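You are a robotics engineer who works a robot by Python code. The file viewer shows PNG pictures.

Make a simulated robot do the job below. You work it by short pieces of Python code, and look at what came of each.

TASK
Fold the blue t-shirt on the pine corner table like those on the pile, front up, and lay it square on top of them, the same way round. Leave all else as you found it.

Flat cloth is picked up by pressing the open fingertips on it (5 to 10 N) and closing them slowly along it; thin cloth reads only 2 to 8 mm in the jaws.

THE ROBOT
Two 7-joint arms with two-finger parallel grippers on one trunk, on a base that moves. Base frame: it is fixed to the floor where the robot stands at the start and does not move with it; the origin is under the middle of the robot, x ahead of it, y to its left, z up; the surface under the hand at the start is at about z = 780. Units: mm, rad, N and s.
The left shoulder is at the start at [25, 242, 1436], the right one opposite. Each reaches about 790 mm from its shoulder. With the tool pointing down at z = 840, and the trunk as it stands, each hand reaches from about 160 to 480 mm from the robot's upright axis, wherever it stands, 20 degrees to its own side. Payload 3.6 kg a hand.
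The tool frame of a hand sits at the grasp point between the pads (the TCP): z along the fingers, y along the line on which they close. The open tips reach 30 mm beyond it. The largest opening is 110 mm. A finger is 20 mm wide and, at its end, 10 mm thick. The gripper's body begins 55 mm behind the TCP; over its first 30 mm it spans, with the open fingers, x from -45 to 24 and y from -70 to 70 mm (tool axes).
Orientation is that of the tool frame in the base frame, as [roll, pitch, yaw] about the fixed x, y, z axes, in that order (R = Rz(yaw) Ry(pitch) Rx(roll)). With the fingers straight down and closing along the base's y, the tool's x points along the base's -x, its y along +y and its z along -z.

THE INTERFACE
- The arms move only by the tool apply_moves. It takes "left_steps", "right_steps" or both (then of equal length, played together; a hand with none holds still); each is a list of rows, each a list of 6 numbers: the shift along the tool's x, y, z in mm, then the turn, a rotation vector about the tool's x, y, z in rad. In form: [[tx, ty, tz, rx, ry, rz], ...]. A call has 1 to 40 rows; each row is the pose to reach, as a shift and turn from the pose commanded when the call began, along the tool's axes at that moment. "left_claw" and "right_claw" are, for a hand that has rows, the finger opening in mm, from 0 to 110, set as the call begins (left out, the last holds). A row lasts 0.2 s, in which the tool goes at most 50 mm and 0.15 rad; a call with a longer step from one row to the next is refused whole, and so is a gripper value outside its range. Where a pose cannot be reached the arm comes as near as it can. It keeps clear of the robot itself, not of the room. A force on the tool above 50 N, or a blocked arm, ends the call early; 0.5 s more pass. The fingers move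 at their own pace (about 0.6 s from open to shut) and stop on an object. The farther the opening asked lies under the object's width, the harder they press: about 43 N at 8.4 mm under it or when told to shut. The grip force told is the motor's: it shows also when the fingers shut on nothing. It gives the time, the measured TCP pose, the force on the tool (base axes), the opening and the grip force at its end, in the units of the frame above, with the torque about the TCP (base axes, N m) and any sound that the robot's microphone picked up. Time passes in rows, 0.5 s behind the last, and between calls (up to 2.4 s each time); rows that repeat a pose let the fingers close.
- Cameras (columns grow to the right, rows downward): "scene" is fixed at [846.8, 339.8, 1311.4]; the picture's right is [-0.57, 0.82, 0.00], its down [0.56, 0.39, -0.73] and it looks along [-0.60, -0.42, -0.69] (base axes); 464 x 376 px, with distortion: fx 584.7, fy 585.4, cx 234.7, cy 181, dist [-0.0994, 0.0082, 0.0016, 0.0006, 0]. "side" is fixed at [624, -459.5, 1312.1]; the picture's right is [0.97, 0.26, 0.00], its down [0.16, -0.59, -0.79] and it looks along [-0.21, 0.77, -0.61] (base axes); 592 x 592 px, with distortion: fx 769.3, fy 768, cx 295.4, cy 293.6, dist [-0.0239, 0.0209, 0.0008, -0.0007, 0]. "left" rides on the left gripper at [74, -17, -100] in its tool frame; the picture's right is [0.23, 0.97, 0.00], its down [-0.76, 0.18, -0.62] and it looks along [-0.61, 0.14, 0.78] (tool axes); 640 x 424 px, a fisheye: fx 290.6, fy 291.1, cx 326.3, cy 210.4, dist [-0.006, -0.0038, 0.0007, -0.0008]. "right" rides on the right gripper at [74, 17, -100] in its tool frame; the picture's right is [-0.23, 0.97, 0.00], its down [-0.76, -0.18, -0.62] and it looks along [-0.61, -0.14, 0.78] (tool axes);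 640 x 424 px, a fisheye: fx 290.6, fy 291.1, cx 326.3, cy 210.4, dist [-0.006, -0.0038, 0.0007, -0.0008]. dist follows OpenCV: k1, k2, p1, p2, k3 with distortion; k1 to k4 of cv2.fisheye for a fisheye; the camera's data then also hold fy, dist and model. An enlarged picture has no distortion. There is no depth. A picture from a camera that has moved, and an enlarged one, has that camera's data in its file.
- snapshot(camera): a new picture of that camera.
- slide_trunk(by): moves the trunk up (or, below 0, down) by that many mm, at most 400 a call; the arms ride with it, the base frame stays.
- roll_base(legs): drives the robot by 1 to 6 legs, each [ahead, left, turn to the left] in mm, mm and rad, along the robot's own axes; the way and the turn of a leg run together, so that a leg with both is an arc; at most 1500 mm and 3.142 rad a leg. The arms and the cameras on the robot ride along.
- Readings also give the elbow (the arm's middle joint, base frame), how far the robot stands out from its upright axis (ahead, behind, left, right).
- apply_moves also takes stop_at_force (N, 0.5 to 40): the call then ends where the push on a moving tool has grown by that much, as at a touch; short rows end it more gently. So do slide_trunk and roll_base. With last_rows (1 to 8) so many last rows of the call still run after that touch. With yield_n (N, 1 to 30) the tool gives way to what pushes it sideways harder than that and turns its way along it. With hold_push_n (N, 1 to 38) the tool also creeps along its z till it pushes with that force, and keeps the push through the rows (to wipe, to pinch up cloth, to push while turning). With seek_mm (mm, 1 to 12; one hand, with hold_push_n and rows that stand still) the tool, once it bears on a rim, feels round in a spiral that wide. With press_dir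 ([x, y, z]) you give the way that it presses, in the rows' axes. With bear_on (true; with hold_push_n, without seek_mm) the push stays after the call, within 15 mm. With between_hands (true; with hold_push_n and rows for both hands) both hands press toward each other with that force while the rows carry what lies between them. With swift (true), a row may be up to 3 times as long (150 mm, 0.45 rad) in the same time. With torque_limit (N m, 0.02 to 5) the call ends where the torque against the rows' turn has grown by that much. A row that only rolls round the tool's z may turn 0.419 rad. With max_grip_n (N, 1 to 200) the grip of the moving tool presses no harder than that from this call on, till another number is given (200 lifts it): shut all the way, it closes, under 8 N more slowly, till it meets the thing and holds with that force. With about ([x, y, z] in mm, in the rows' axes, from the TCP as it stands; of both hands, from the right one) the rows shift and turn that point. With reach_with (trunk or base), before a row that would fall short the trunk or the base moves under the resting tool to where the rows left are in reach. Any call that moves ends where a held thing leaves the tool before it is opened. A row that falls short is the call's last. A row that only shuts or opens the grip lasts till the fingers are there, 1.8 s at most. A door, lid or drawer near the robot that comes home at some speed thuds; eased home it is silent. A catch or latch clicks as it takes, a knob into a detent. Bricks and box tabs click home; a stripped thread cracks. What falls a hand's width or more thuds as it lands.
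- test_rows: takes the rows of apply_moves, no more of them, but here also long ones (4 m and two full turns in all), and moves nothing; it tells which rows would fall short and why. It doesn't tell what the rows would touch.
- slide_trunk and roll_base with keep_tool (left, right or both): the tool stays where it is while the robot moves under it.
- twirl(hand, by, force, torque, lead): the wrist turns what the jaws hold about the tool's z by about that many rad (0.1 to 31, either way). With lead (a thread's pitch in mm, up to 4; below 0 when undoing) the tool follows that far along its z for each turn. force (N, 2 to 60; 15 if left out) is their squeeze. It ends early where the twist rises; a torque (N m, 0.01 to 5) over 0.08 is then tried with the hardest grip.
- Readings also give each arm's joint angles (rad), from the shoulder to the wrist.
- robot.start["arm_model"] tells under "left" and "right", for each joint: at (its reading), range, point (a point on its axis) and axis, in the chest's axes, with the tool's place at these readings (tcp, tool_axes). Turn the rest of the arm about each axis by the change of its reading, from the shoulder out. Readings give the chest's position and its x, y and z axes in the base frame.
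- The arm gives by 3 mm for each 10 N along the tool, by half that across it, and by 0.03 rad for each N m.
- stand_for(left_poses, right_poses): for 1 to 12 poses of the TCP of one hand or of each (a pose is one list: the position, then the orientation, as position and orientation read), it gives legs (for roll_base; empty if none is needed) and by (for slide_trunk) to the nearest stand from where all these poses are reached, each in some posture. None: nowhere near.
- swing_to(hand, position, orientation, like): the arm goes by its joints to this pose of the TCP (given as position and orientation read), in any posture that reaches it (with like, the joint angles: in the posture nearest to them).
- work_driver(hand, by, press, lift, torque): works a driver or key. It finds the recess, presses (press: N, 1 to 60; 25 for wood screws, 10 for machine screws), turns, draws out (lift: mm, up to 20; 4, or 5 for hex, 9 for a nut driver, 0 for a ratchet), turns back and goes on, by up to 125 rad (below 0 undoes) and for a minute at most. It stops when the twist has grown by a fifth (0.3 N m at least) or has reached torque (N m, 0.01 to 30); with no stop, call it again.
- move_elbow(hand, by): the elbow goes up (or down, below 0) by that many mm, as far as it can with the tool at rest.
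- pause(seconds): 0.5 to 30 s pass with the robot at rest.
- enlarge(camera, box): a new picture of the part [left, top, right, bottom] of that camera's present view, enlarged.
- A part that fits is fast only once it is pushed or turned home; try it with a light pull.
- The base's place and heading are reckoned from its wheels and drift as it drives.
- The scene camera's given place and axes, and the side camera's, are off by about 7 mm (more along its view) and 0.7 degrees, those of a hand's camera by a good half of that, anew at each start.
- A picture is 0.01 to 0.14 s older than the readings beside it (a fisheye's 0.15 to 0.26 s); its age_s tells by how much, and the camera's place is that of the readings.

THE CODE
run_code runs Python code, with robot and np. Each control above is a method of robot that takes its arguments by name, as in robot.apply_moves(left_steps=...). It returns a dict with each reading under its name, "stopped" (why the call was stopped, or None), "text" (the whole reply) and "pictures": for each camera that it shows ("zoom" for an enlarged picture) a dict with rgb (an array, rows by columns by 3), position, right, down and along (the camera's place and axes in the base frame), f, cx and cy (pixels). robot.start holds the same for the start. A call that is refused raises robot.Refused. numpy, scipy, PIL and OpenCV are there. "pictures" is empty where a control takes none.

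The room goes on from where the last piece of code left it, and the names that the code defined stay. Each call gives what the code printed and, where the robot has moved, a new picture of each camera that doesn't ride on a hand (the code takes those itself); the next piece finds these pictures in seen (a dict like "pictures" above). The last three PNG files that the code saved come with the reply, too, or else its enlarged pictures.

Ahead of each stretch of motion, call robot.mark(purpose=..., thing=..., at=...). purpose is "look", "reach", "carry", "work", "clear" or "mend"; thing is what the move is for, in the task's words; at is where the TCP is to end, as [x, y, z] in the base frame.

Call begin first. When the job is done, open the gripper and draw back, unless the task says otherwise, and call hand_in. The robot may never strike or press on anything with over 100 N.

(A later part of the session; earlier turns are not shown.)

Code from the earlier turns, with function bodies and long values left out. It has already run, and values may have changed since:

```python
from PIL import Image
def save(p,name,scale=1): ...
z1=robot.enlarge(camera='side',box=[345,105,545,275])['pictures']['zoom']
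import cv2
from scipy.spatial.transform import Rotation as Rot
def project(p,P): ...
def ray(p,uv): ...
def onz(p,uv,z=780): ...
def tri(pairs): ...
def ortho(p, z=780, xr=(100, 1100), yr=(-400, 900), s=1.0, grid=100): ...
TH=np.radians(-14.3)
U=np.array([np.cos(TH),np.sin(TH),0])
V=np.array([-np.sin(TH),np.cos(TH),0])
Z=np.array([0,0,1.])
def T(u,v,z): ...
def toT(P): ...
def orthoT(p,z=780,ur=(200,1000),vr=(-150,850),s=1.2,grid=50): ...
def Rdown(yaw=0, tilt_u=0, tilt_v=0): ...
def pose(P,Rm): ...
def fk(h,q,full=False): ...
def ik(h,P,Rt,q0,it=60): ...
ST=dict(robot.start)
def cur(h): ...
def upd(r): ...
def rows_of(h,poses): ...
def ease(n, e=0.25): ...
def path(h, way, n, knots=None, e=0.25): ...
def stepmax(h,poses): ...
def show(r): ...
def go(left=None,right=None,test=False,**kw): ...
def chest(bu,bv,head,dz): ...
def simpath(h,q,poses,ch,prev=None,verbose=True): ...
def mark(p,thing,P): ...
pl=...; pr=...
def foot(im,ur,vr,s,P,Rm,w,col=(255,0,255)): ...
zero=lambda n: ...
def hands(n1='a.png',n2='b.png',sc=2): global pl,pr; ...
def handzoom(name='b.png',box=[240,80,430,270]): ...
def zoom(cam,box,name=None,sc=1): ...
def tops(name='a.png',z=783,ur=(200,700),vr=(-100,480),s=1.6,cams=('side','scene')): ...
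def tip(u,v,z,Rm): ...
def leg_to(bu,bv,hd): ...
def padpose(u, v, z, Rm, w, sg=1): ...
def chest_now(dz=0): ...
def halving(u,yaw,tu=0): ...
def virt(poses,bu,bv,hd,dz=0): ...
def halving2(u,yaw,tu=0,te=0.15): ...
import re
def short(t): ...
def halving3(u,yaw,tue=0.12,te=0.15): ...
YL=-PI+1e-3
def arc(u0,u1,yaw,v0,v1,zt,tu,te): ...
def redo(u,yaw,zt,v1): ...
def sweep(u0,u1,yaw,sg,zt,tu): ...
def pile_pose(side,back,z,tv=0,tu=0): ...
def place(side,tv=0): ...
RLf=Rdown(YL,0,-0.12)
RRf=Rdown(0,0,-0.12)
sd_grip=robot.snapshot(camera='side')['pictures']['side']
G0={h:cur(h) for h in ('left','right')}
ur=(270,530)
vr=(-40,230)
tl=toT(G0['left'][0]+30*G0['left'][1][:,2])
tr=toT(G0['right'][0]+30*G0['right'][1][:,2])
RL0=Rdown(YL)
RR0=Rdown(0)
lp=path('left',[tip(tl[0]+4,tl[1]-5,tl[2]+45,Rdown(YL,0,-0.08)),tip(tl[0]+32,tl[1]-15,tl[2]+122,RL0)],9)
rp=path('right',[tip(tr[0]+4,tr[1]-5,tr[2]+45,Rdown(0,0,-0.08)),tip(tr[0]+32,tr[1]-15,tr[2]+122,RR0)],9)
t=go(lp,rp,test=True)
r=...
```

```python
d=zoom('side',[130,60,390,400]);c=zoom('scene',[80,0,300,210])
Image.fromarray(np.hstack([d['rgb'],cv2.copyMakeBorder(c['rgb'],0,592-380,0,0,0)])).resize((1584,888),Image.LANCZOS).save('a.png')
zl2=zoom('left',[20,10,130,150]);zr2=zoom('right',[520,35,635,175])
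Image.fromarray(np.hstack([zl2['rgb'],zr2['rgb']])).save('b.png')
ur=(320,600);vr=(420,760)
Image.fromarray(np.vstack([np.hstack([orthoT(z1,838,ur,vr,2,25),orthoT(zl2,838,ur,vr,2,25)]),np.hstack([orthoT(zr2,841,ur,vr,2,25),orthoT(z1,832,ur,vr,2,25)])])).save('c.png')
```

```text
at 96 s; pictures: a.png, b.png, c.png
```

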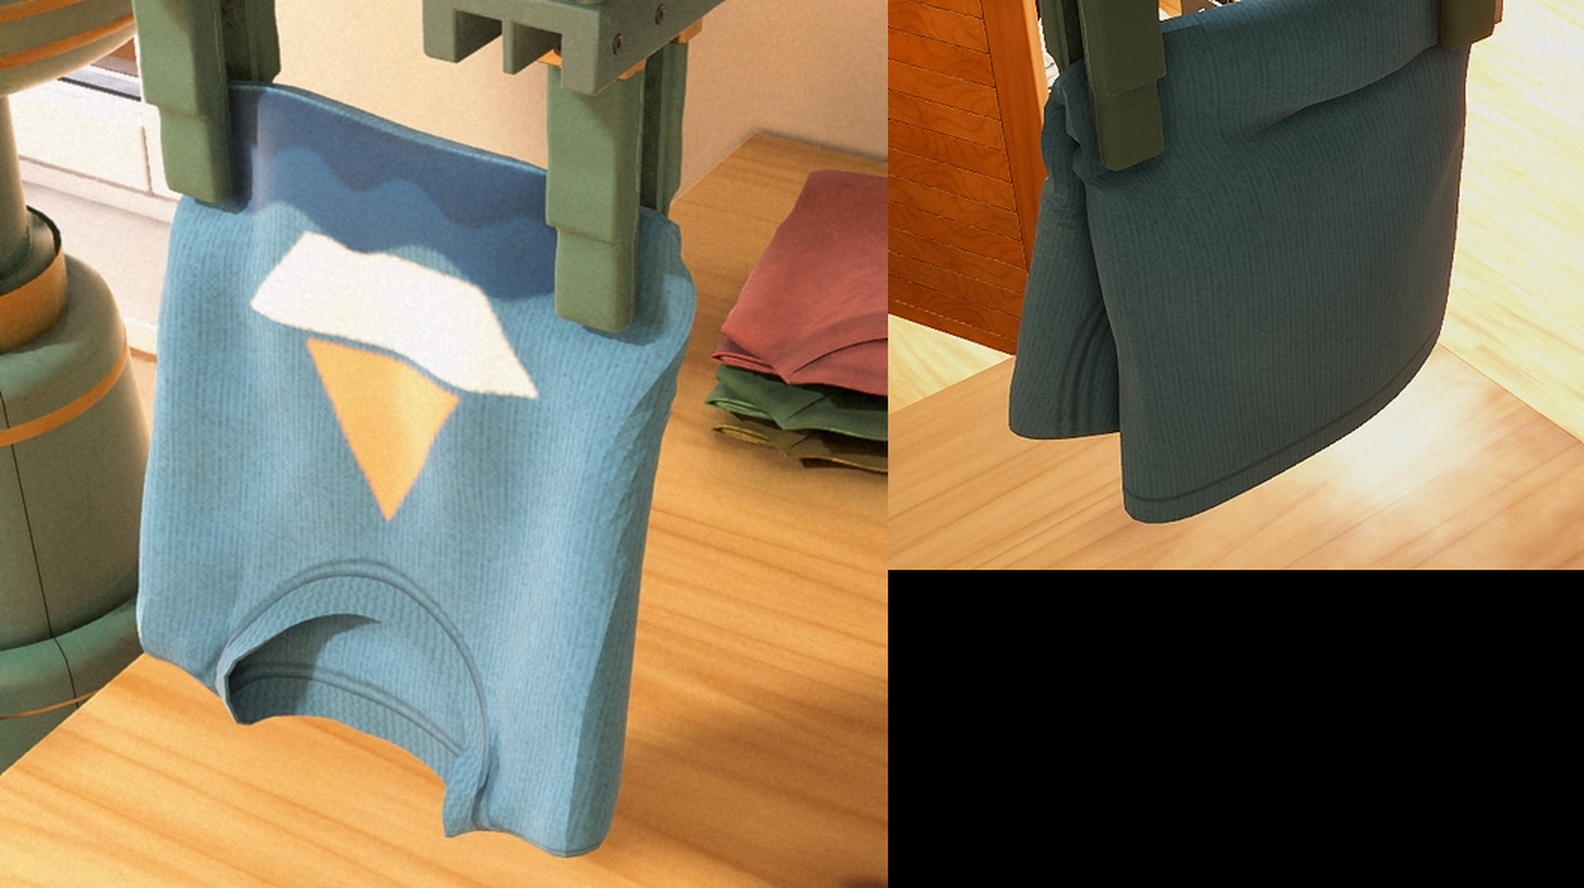

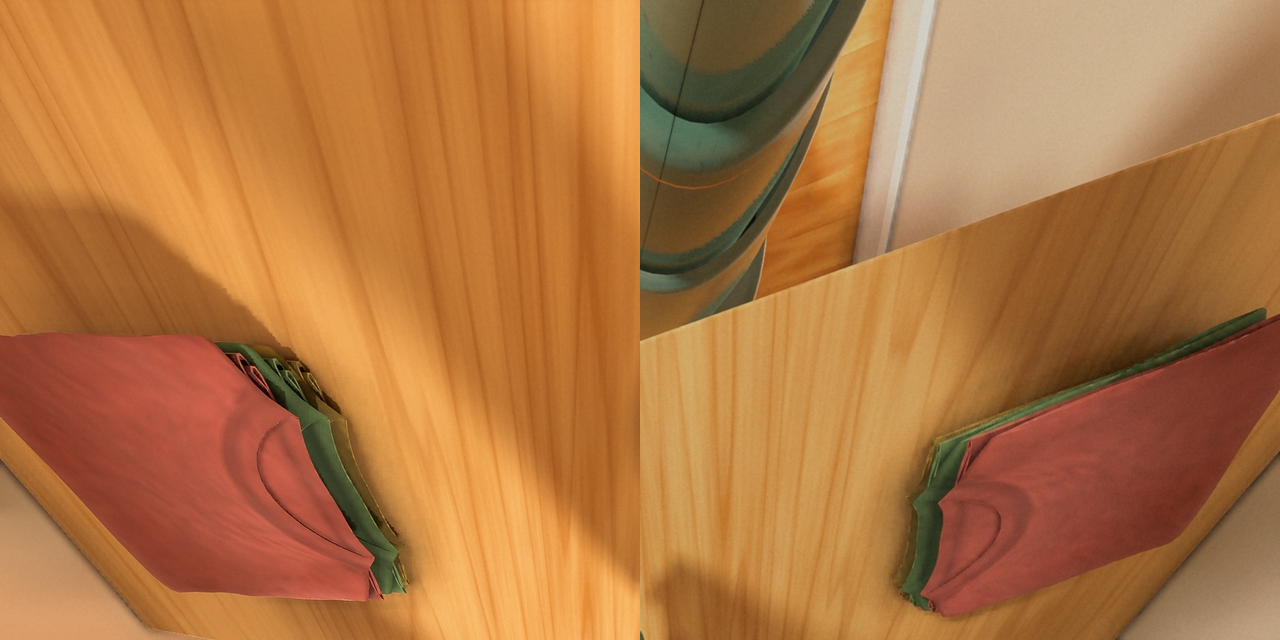

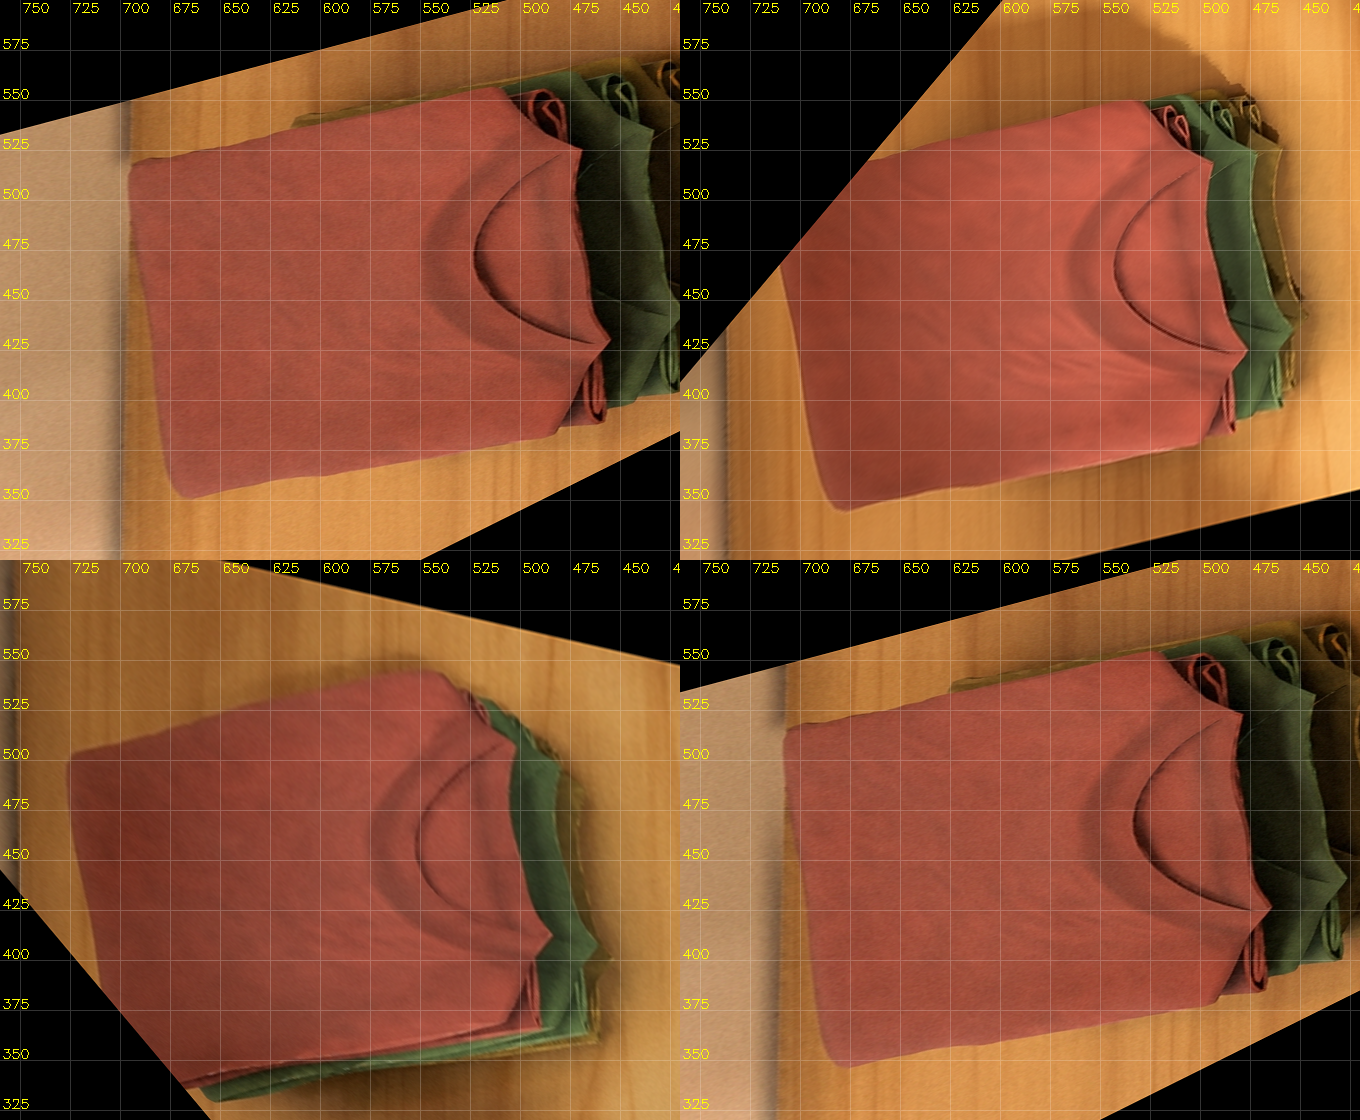

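```python
X,er=tri([(d,(580/1.5,855/1.5)),(c,((1018-888)/1.5,434/1.5))]);print('far shoulder',np.round(toT(X),1),np.round(er,1))
def onplane(p,uv,n,val):
    dd=ray(p,uv);t=(val-p['position']@n)/(dd@n);return toT(p['position']+t*dd)
for vv in (100,115,130,145):
    print(vv,'neck far',np.round(onplane(d,(447/1.5,835/1.5),V,vv)),'neck near',np.round(onplane(d,(243/1.5,722/1.5),V,vv)),'near sh',np.round(onplane(d,(145/1.5,652/1.5),V,vv)))
for uu in (520,528): print('hem far',np.round(onplane(c,((1135-888)/1.5,520/1.5),U,uu)))
print('finger L',np.round(onplane(d,(600/1.5,328/1.5),V,161-14-20)),'finger R',np.round(onplane(d,(200/1.5,198/1.5),V,167-15-15)))
for h in ('left','right'):
    P,Rm=cur(h);print(h,toT(P+30*Rm[:,2]))
x,y,hh=ST['robot x, y, heading'];bnow=toT([x,y,0]);cen=toT((cur('left')[0]+cur('right')[0])/2)-bnow
print('rel',cen[:2],np.hypot(*cen[:2]),np.arctan2(cen[1],cen[0]),hh-TH)
```

```text
far shoulder [525.2  84.8 895.1] [4.4 4.4]
100 neck far [465. 100. 866.] neck near [387. 100. 881.] near sh [348. 100. 895.]
115 neck far [455. 115. 849.] neck near [374. 115. 864.] near sh [334. 115. 879.]
130 neck far [446. 130. 832.] neck near [361. 130. 847.] near sh [320. 130. 863.]
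145 neck far [436. 145. 815.] neck near [348. 145. 831.] near sh [305. 145. 847.]
hem far [520. 154. 890.]
hem far [528. 168. 905.]
finger L [ 502.  127. 1047.] finger R [ 362.  137. 1048.]
left [ 499.93818315  161.05878591 1044.50105138]
right [ 365.18343303  167.45678522 1049.40009805]
rel [ 402.86220724 -172.59103968] 438.27574082990265 -0.40475716383434923 -0.48641791696481085
at 96 s; pictures: none, as the robot has not moved
```

```python
leg=leg_to(35,440,TH-0.03);print(leg)
r=upd(robot.roll_base(legs=[leg]));show(r)
print(toT([*ST['robot x, y, heading'][:2],0]),ST['robot x, y, heading'][2]-TH)
hands('b.png')
```

```text
[-21.54260980180814, 101.97632954386883, 0.4564179169648108]
t 97.7 stopped None
left uvz [ 535.8  489.6 1075.7] z-axis [-0.01  0.   -1.  ] y [ 0.44 -0.9  -0.01] F [-0.3, -0.1, -0.4] w 8.0 grip 21.4 elbow [ 373.  728. 1265.] q [1.281, 0.253, -1.363, 1.325, 1.887, -1.972, -0.972]
right uvz [ 412.   436.9 1080.2] z-axis [-0. -0. -1.] y [-0.44  0.9  -0.  ] F [0.3, 0.1, -0.2] w 9.2 grip 20.6 elbow [ 371.  174. 1386.] q [1.735, 0.147, -1.993, 1.749, -1.897, 1.363, -2.452]
base [145.0, 423.3, -0.282] chest [158.0, 421.2, 1359.1] out [580.0, 320.0, 370.0, 320.0]
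[ 35.95259897 445.99921595   0.        ] -0.03241791696481083
at 98 s; pictures: scene, side, b.png
```

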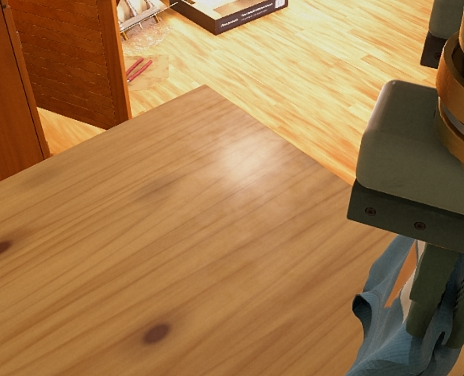

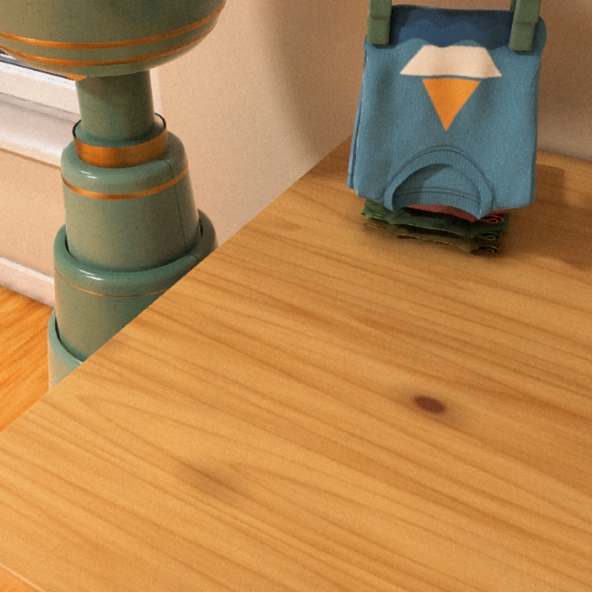

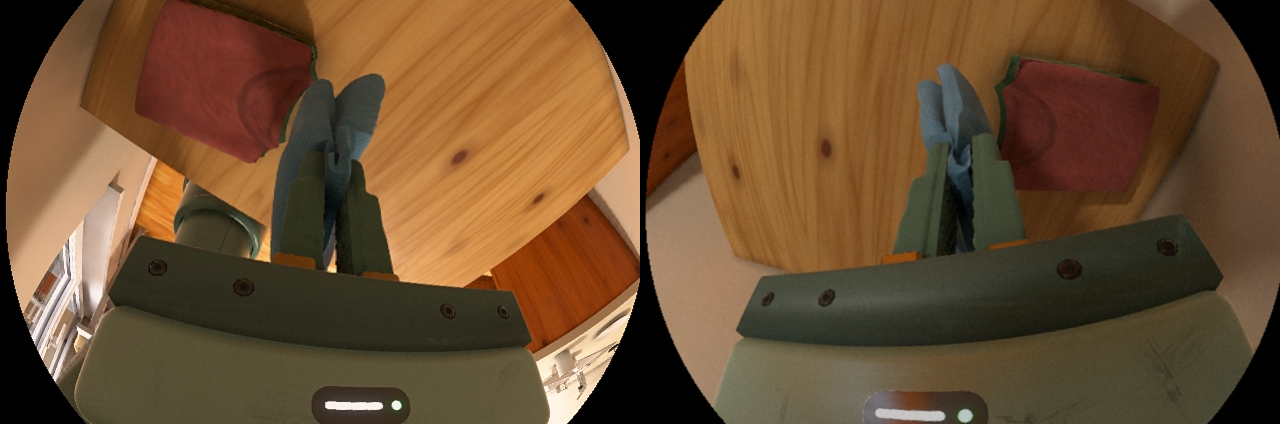

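```python
ur=(300,600);vr=(420,760)
Image.fromarray(np.hstack([orthoT(pl,838,ur,vr,2.4,25),orthoT(pr,841,ur,vr,2.4,25)])).save('c.png')
print('table corner',np.round(toT(onz(pl,(80,105),779))),np.round(toT(onz(pr,(578,64),783))))
```

```text
table corner [252. 832. 779.] [241. 835. 783.]
at 98 s; pictures: c.png
```

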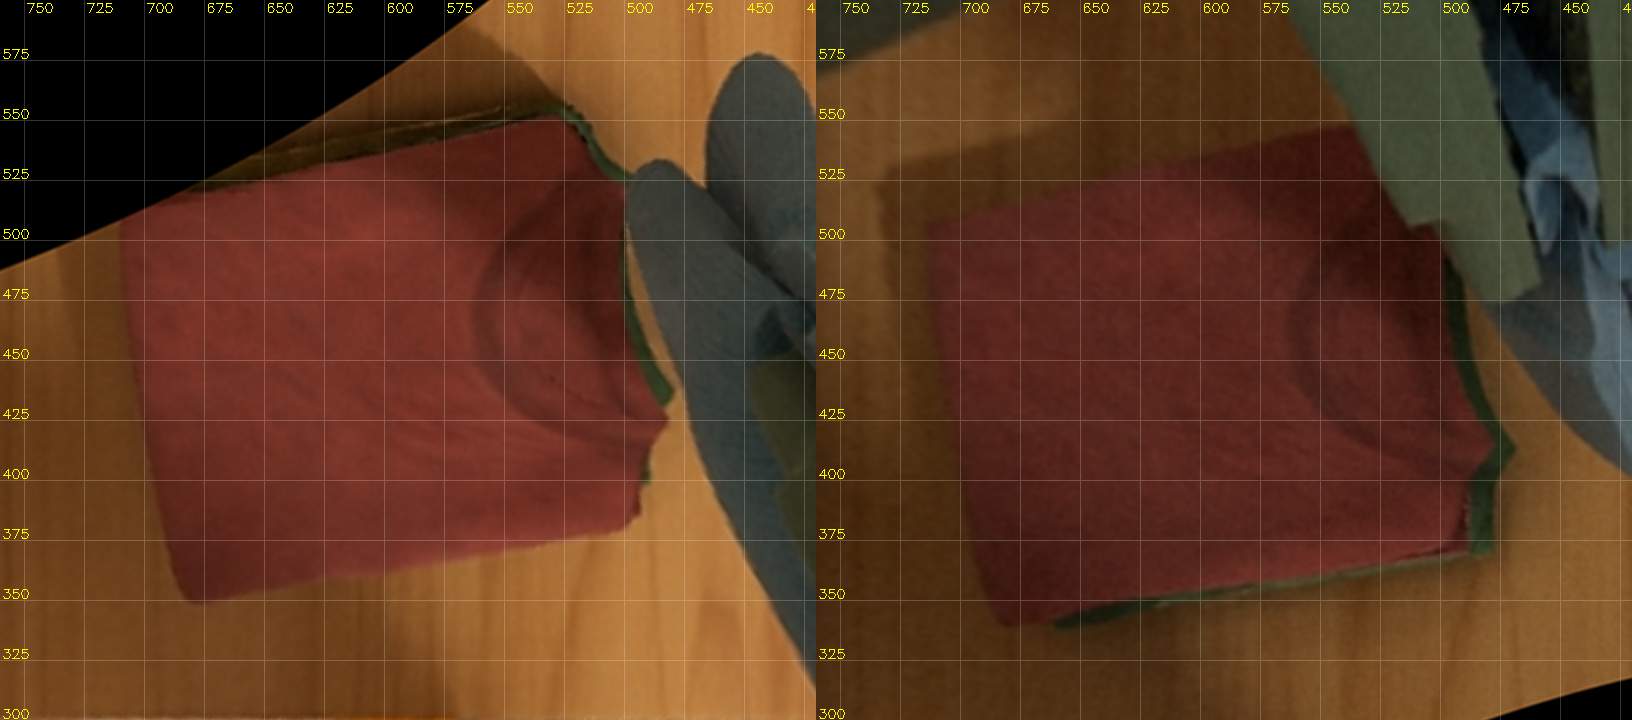

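```python
A=np.radians(10.6);G=np.array([437,662.]);ZP={'left':839.0,'right':842.5}
def dpose(h,s,hh,tv=0.0,lat=0.0):
    ax_l=np.array([-np.sin(A),np.cos(A)]);ax_w=np.array([np.cos(A),np.sin(A)])
    sd_=1 if h=='left' else -1
    p=G+(sd_*67+lat)*ax_w+s*ax_l
    Rm=Rot.from_rotvec(Z*(A+0.048)).as_matrix()@Rdown(YL if h=='left' else 0,0,tv)
    return tip(p[0],p[1],ZP[h]+hh,Rm)
WAY=[(-192,195,0),(-168,153,0),(-128,135,0),(-98,110,0),(-58,72,-0.04),(-20,34,-0.1),(0,15,-0.15)]
EXT=[(22,24,-0.1),(10,80,-0.1)]
bu,bv=toT([*ST['robot x, y, heading'][:2],0])[:2]
for hd in (-0.032,0.1,0.2,0.27,0.33,0.4):
    lp=virt([dpose('left',*w) for w in WAY+EXT],bu,bv,TH+hd,0);rp=virt([dpose('right',*w) for w in WAY+EXT],bu,bv,TH+hd,0)
    r=robot.test_rows(left_steps=rows_of('left',lp),right_steps=rows_of('right',rp))
    print(hd,re.sub(r'rad;[^)]*','rad',short(r['text'])).replace('\n',' | ').replace('hand would fall short',''))
for hd in (0.27,0.33):
    Rb=Rot.from_rotvec(Z*(TH+hd-ST['robot x, y, heading'][2])).as_matrix();b0=T(bu,bv,0)
    c0,Rc0=chest_now();ch=(b0+Rb@(c0-b0),Rb@Rc0)
    simpath('left',ST['left_joint angles'],[dpose('left',*w) for w in WAY+EXT],ch)
```

```text
-0.032 right : row 6, 7, 8, 9 (row 6: joint 2 at its end ; short by 43.0 mm and 0.052 rad)
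0.1 right : row 6, 7, 8, 9 (row 6: joint 2 at its end ; short by 8.0 mm and 0.0 rad)
0.2 right : row 7, 8, 9 (row 7: joint 2 at its end ; short by 15.0 mm and 0.017 rad)
0.27 right : row 8 (row 8: the arm would meet the robot's body; short by 17.0 mm and 0.035 rad)
0.33 every row is in reach
0.4 left : row 1, 2 (row 1: joint 2 at its end ; short by 26.0 mm and 0.07 rad) | right : row 6, 7, 8 (row 6: the arm would meet the other arm; short by 7.0 mm and 0.0 rad)
  left [ 538.  486. 1064.] err 0.0 0.0 q [ 1.29 -0.29 -1.33  0.72  1.72 -1.88 -1.6 ] elbow [ 302.  652. 1273.]
  left [ 534.  509. 1022.] err 0.0 0.0 q [ 1.22 -0.22 -1.36  0.75  1.66 -1.79 -1.66] elbow [ 296.  670. 1250.]
  left [ 526.  549. 1004.] err 0.0 0.0 q [ 1.18 -0.09 -1.37  0.89  1.64 -1.78 -1.66] elbow [ 290.  711. 1234.]
  left [521. 578. 979.] err 0.0 0.0 q [ 1.13 -0.01 -1.38  0.93  1.6  -1.73 -1.72] elbow [ 281.  732. 1221.]
  left [513. 618. 941.] err 0.0 0.0 q [ 1.06  0.09 -1.36  0.95  1.55 -1.61 -1.85] elbow [ 265.  760. 1201.]
  left [506. 658. 903.] err 0.0 0.0 q [ 1.    0.16 -1.33  0.9   1.52 -1.46 -2.03] elbow [ 247.  780. 1184.]
  left [502. 679. 884.] err 0.0 0.0 q [ 0.96  0.2  -1.3   0.86  1.52 -1.38 -2.16] elbow [ 238.  788. 1176.]
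  left [498. 699. 893.] err 0.0 0.0 q [ 0.98  0.24 -1.32  0.92  1.52 -1.44 -2.11] elbow [ 236.  802. 1181.]
  left [500. 687. 949.] err 0.0 0.0 q [ 1.05  0.3  -1.32  1.11  1.6  -1.59 -1.93] elbow [ 239.  823. 1201.]
  left [ 538.  486. 1064.] err 22.0 0.05 q [ 1.32 -0.3  -1.42  0.72  1.77 -1.81 -1.62] elbow [ 291.  665. 1280.]
  left [ 534.  509. 1022.] err 0.0 0.0 q [ 1.3  -0.34 -1.58  0.58  1.83 -1.66 -1.79] elbow [ 287.  649. 1272.]
  left [ 526.  549. 1004.] err 0.0 0.0 q [ 1.28 -0.19 -1.6   0.76  1.8  -1.63 -1.77] elbow [ 286.  695. 1260.]
  left [521. 578. 979.] err 0.0 0.0 q [ 1.24 -0.11 -1.61  0.8   1.77 -1.58 -1.81] elbow [ 280.  718. 1247.]
  left [513. 618. 941.] err 0.0 0.0 q [ 1.18 -0.01 -1.6   0.82  1.71 -1.46 -1.94] elbow [ 266.  747. 1227.]
  left [506. 658. 903.] err 0.0 0.0 q [ 1.1   0.06 -1.57  0.77  1.69 -1.34 -2.12] elbow [ 251.  765. 1207.]
  left [502. 679. 884.] err 0.0 0.0 q [ 1.06  0.09 -1.54  0.71  1.7  -1.27 -2.26] elbow [ 243.  773. 1197.]
  left [498. 699. 893.] err 0.0 0.0 q [ 1.09  0.14 -1.56  0.78  1.69 -1.31 -2.2 ] elbow [ 241.  789. 1203.]
  left [500. 687. 949.] err 0.0 0.0 q [ 1.18  0.22 -1.57  1.01  1.74 -1.44 -2.01] elbow [ 244.  815. 1229.]
at 100 s; pictures: scene, side
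```

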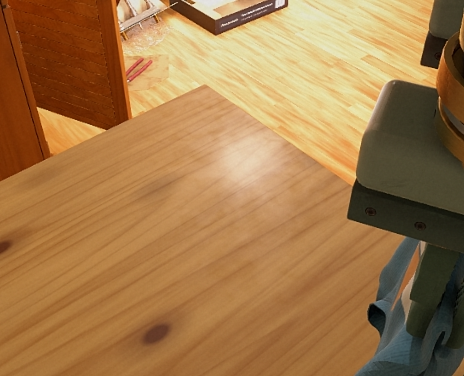

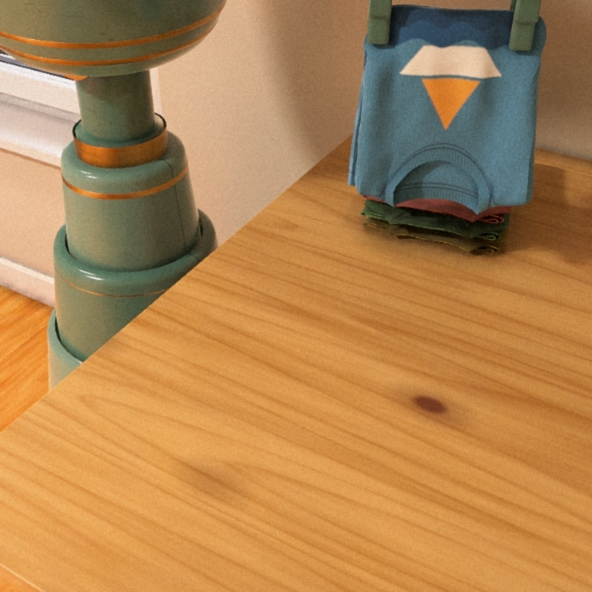

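```python
WAY=[(-188,190,0),(-168,153,0),(-128,135,0),(-98,110,0),(-58,72,0),(-20,34,0),(0,15,0)]
EXT=[(15,22,0.1),(40,26,0.25),(35,70,0.25)]
def chest_at(bu,bv,hd,dz=0):
    x,y,h0=ST['robot x, y, heading'];Rb=Rot.from_rotvec(Z*(TH+hd-h0)).as_matrix()
    c0,Rc0=chest_now(dz);return (T(bu,bv,0)+Rb@(c0-np.array([x,y,0])),Rb@Rc0)
def elbows(h,poses,ch):
    q=np.array(ST[h+'_joint angles']);out=[];prev=None
    for ps in poses:
        q=simpath(h,q,[ps],ch,verbose=False);out.append(np.round(toT(ch[0]+ch[1]@fk(h,q,True)[2][3])[1:]).astype(int).tolist())
    return out
for bu_,bv_,hd,dz in [(36,446,0.2,0),(36,420,0.27,0),(36,405,0.32,0),(45,405,0.32,0),(45,390,0.37,0),(55,390,0.37,0),(55,370,0.43,0),(45,390,0.37,-25),(55,400,0.33,20)]:
    L_=[dpose('left',*w) for w in WAY+EXT];R_=[dpose('right',*w) for w in WAY+EXT]
    r=robot.test_rows(left_steps=rows_of('left',virt([cur('left')]+L_,bu_,bv_,TH+hd,dz)),right_steps=rows_of('right',virt([cur('right')]+R_,bu_,bv_,TH+hd,dz)))
    print((bu_,bv_,hd,dz),re.sub(r'rad;[^)]*','rad',short(r['text'])).replace('\n',' | ').replace('hand would fall short',''))
    print('    ',elbows('left',L_,chest_at(bu_,bv_,hd,dz))[3:])
```

```text
(36, 446, 0.2, 0) every row is in reach
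     [[750, 1215], [771, 1199], [783, 1185], [788, 1178], [786, 1184], [779, 1188], [799, 1205]]
(36, 420, 0.27, 0) every row is in reach
     [[725, 1219], [743, 1202], [752, 1189], [753, 1183], [753, 1188], [745, 1192], [769, 1207]]
(36, 405, 0.32, 0) every row is in reach
     [[706, 1222], [722, 1207], [727, 1194], [726, 1189], [725, 1193], [717, 1197], [746, 1210]]
(45, 405, 0.32, 0) every row is in reach
     [[716, 1218], [732, 1203], [739, 1190], [739, 1184], [739, 1189], [732, 1193], [757, 1207]]
(45, 390, 0.37, 0) every row is in reach
     [[696, 1222], [710, 1207], [712, 1195], [709, 1191], [709, 1195], [700, 1199], [732, 1211]]
(55, 390, 0.37, 0) every row is in reach
     [[707, 1218], [722, 1202], [727, 1190], [725, 1185], [725, 1190], [718, 1194], [744, 1208]]
(55, 370, 0.43, 0) every row is in reach
     [[681, 1223], [692, 1209], [690, 1198], [681, 1196], [683, 1199], [673, 1203], [712, 1213]]
(45, 390, 0.37, -25) every row is in reach
     [[706, 1206], [722, 1189], [729, 1176], [730, 1171], [730, 1175], [723, 1180], [745, 1194]]
(55, 400, 0.33, 20) right : row 8 (row 8: the arm would meet the robot's body; short by 4.0 mm and 0.0 rad)
     [[714, 1228], [728, 1213], [732, 1202], [730, 1197], [730, 1201], [723, 1205], [751, 1218]]
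at 100 s; pictures: scene, side
```

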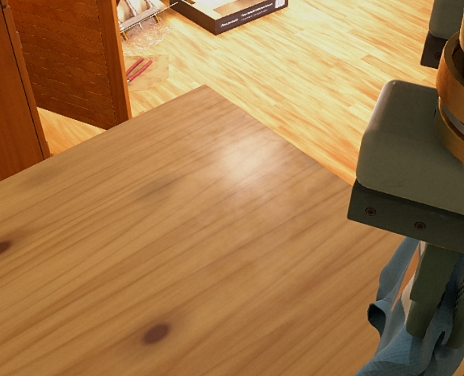

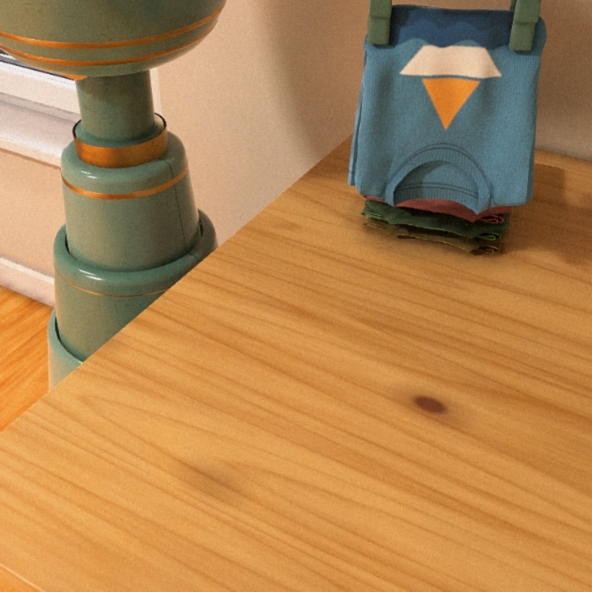

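```python
leg=leg_to(48,385,TH+0.38);print(leg)
r=upd(robot.roll_base(legs=[leg],keep_tool='both'));show(r)
print(toT([*ST['robot x, y, heading'][:2],0]),ST['robot x, y, heading'][2]-TH)
hands('b.png')
ur=(300,600);vr=(420,760)
Image.fromarray(np.hstack([orthoT(pl,838,ur,vr,2.4,25),orthoT(pr,841,ur,vr,2.4,25)])).save('c.png')
```

```text
[1.3274776138421072, -62.6062991306828, 0.41241791696481084]
t 104.3 stopped None
left uvz [ 538.9  479.3 1075.4] z-axis [-0.01  0.   -1.  ] y [ 0.43 -0.9  -0.01] F [-0.3, -0.3, -0.2] w 8.0 grip 20.7 elbow [ 296.  634. 1274.] q [1.3, -0.22, -1.339, 0.836, 1.782, -1.941, -1.414]
right uvz [ 413.9  428.3 1079.9] z-axis [-0.  0. -1.] y [-0.43  0.9   0.  ] F [0.5, 0.1, -0.1] w 9.2 grip 20.3 elbow [ 477.  171. 1389.] q [1.758, 0.436, -2.037, 2.019, -2.005, 1.354, -2.042]
base [138.3, 361.9, 0.116] chest [155.5, 361.8, 1359.0] out [600.0, 310.0, 300.0, 420.0]
[ 44.62593295 384.84675666   0.        ] 0.36558208303518913
at 105 s; pictures: scene, side, b.png, c.png
```

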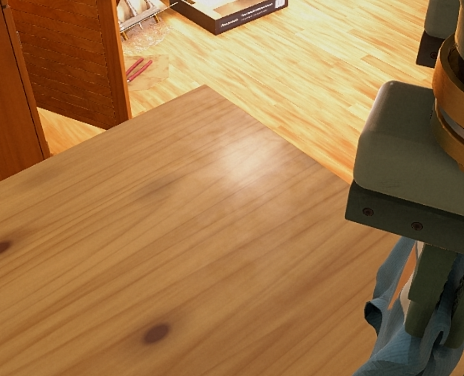

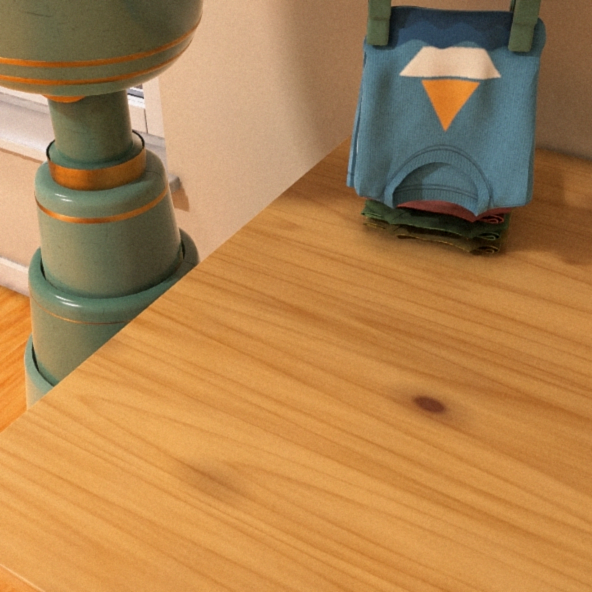

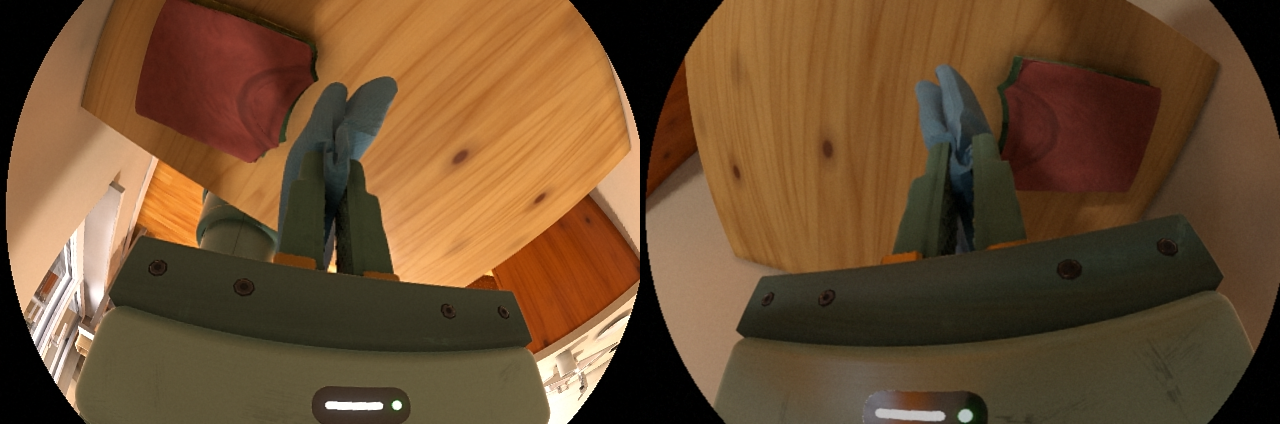

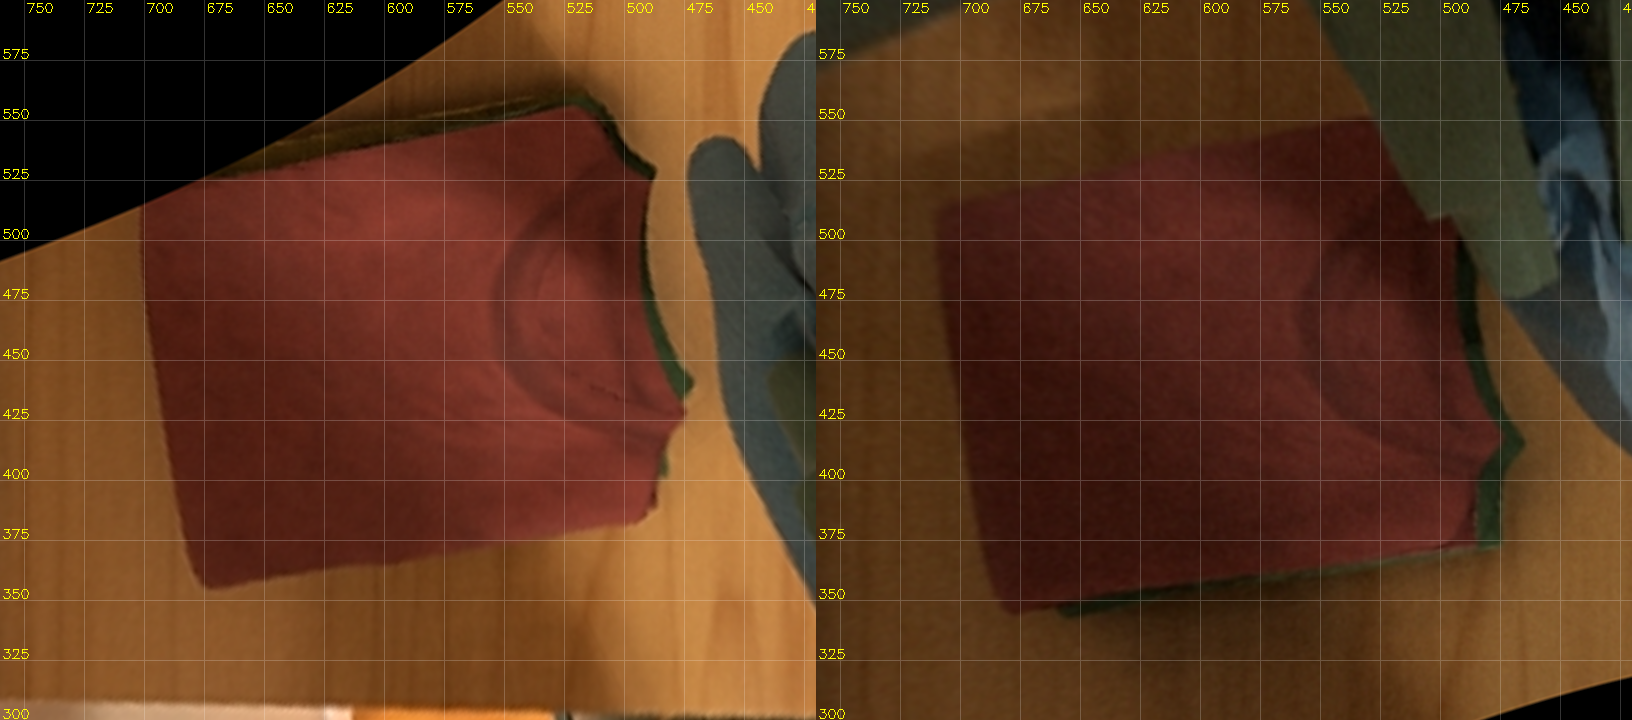

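```python
A=np.radians(10.0);G=np.array([443.5,656.])
L_=[dpose('left',*w) for w in WAY+EXT];R_=[dpose('right',*w) for w in WAY+EXT]
t=go(L_,R_,test=True)
if 'every row' in t['text']:
    mark('carry','folded blue t-shirt, onto the pile',L_[6][0])
    r=go(path('left',[dpose('left',-186,186)],7,e=0.45),path('right',[dpose('right',-186,186)],7,e=0.45))
    hands('b.png')
    ur=(300,600);vr=(380,720)
    Image.fromarray(np.hstack([orthoT(pl,870,ur,vr,2.4,25),orthoT(pr,873,ur,vr,2.4,25)])).save('c.png')
    d=zoom('side',[325,0,585,270],'a.png',1.6)
```

```text
every row is in reach
t 106.5 stopped None
left uvz [ 541.6  483.9 1054.8] z-axis [-0.  0. -1.] y [ 0.22 -0.98 -0.  ] F [-0.2, -0.4, -0.1] w 8.0 grip 21.0 elbow [ 292.  630. 1264.] q [1.262, -0.227, -1.332, 0.792, 1.714, -1.885, -1.695]
right uvz [ 409.4  460.9 1058.7] z-axis [-0.  0. -1.] y [-0.22  0.98  0.  ] F [0.4, 0.0, 0.4] w 9.6 grip 20.7 elbow [ 476.  204. 1367.] q [1.676, 0.335, -2.007, 1.908, -2.039, 1.365, -1.813]
base [138.2, 361.9, 0.116] chest [155.4, 361.6, 1359.1] out [600.0, 310.0, 310.0, 380.0]
["left joints allow a turn about the tool's z of: [1.222, -4.712]", "right joints allow a turn about the tool's z of: [5.411, -1.222]"]
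at 107 s; pictures: scene, side, b.png, c.png, a.png
```

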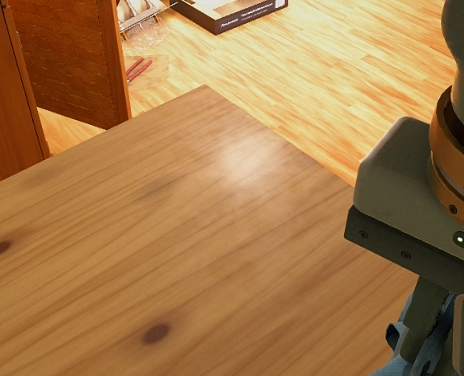

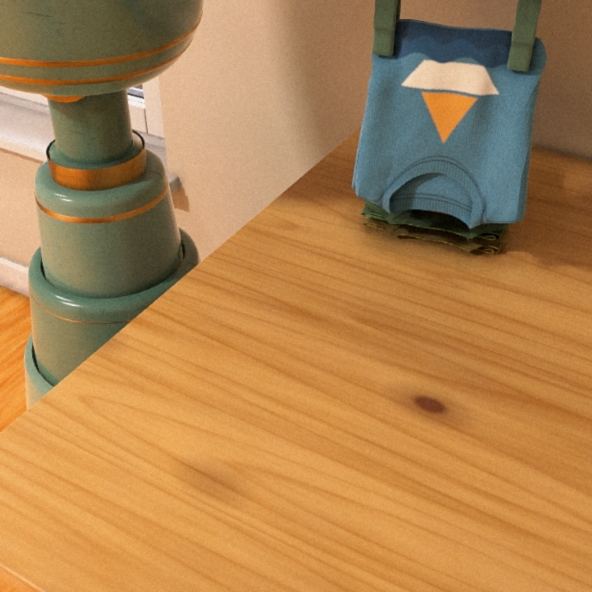

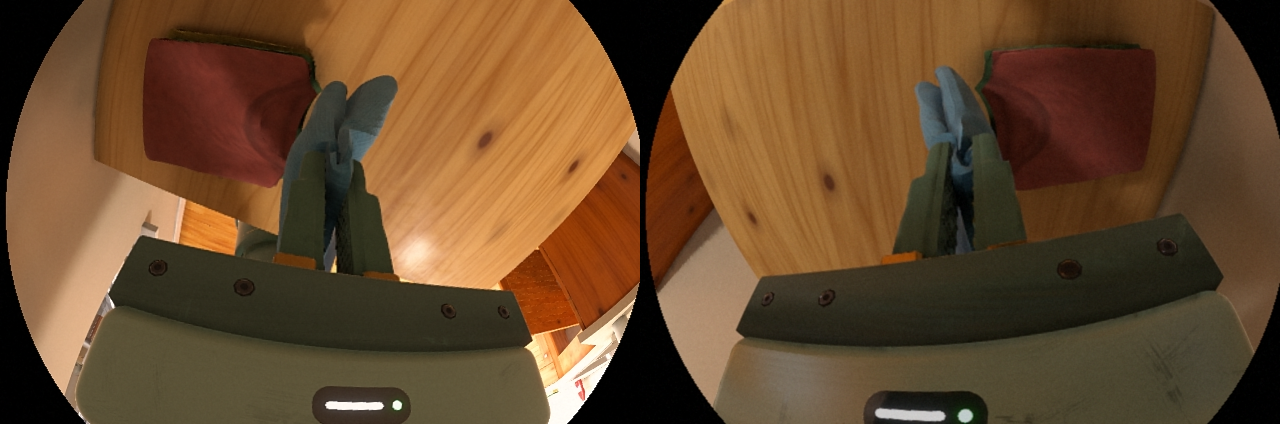

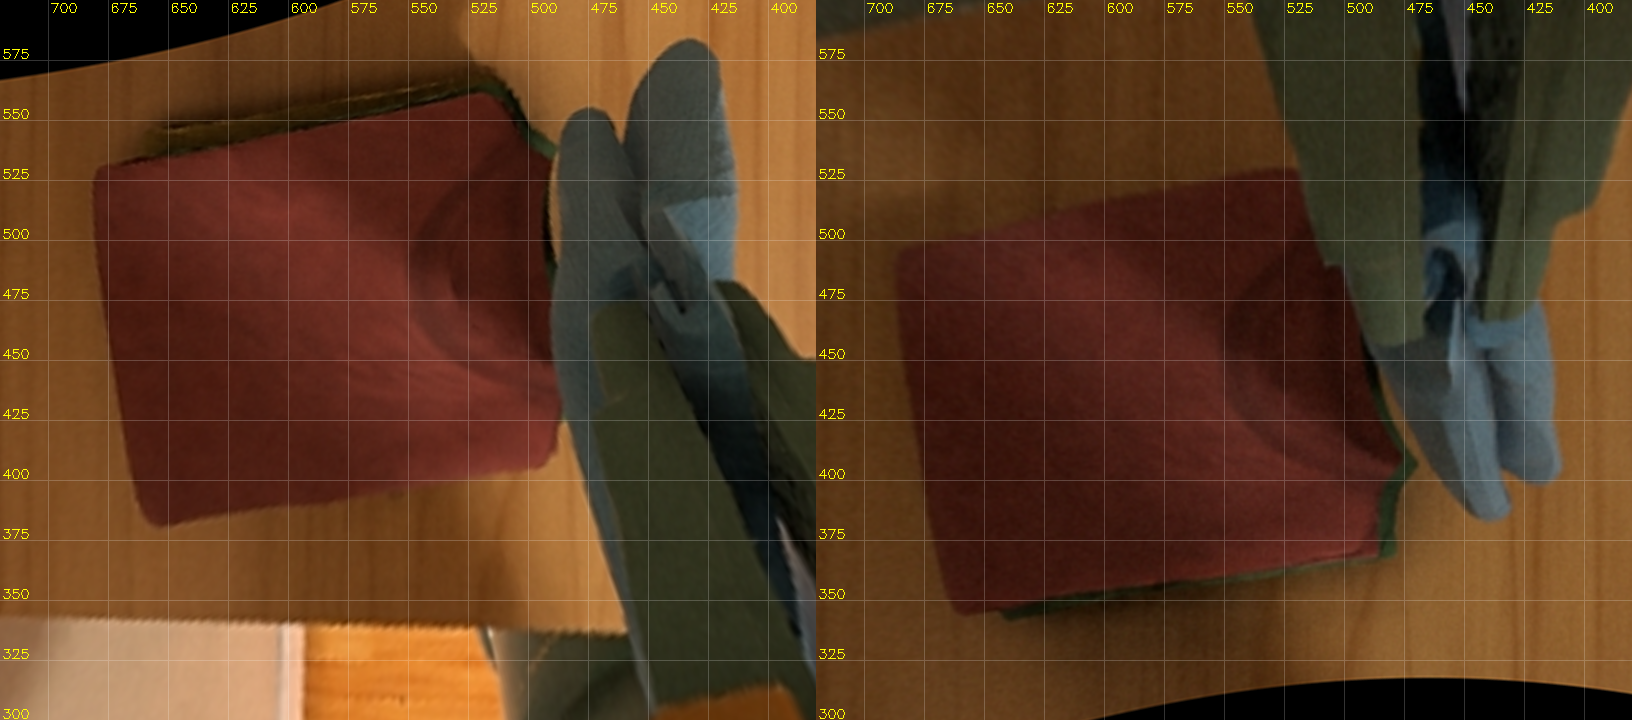

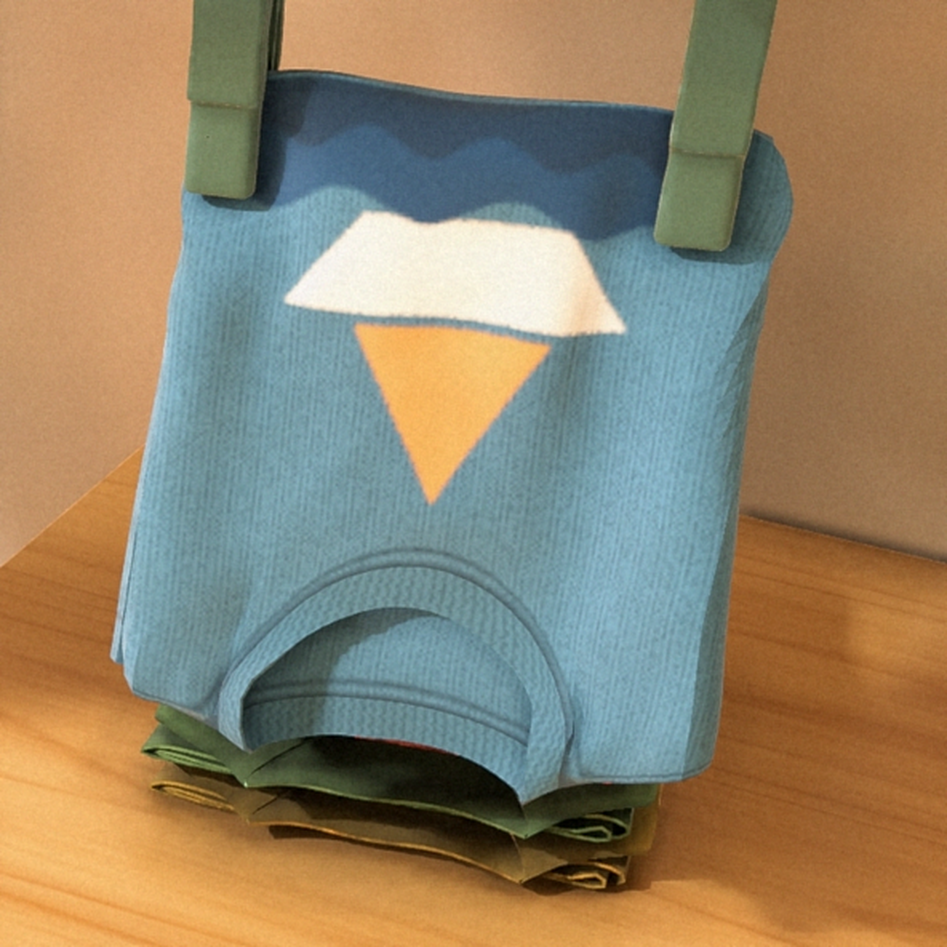

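```python
W1=[(-150,157),(-118,137),(-90,110),(-54,72),(-22,37)]
lp=path('left',[dpose('left',*w,lat=-3) for w in W1],17,e=0.2);rp=path('right',[dpose('right',*w,lat=-3) for w in W1],17,e=0.2)
t=go(lp,rp,test=True)
if 'every row' in t['text']:
    r=go(lp,rp)
    hands('b.png')
    ur=(300,600);vr=(420,760)
    Image.fromarray(np.hstack([orthoT(pl,845,ur,vr,2.4,25),orthoT(pr,848,ur,vr,2.4,25)])).save('c.png')
    d=zoom('side',[345,80,545,275],'a.png',1.6)
```

```text
every row is in reach
t 111.0 stopped None
left uvz [510.6 645.7 905.7] z-axis [-0. -0. -1.] y [ 0.22 -0.98  0.  ] F [-0.3, -0.5, -0.1] w 8.0 grip 20.3 elbow [ 256.  717. 1214.] q [1.133, 0.08, -1.606, 0.749, 1.686, -1.4, -2.147]
right uvz [379.1 621.9 908.8] z-axis [ 0.   -0.01 -1.  ] y [-0.22  0.98 -0.01] F [0.5, -0.2, 0.0] w 9.6 grip 20.4 elbow [ 375.  370. 1240.] q [1.241, -0.288, -2.056, 0.918, -2.0, 1.262, -2.04]
base [138.2, 361.9, 0.116] chest [155.4, 361.8, 1358.6] out [630.0, 310.0, 310.0, 310.0]
["left joints allow a turn about the tool's z of: [0.873, -5.236]", "right joints allow a turn about the tool's z of: [5.236, -0.873]"]
at 111 s; pictures: scene, side, b.png, c.png, a.png
```

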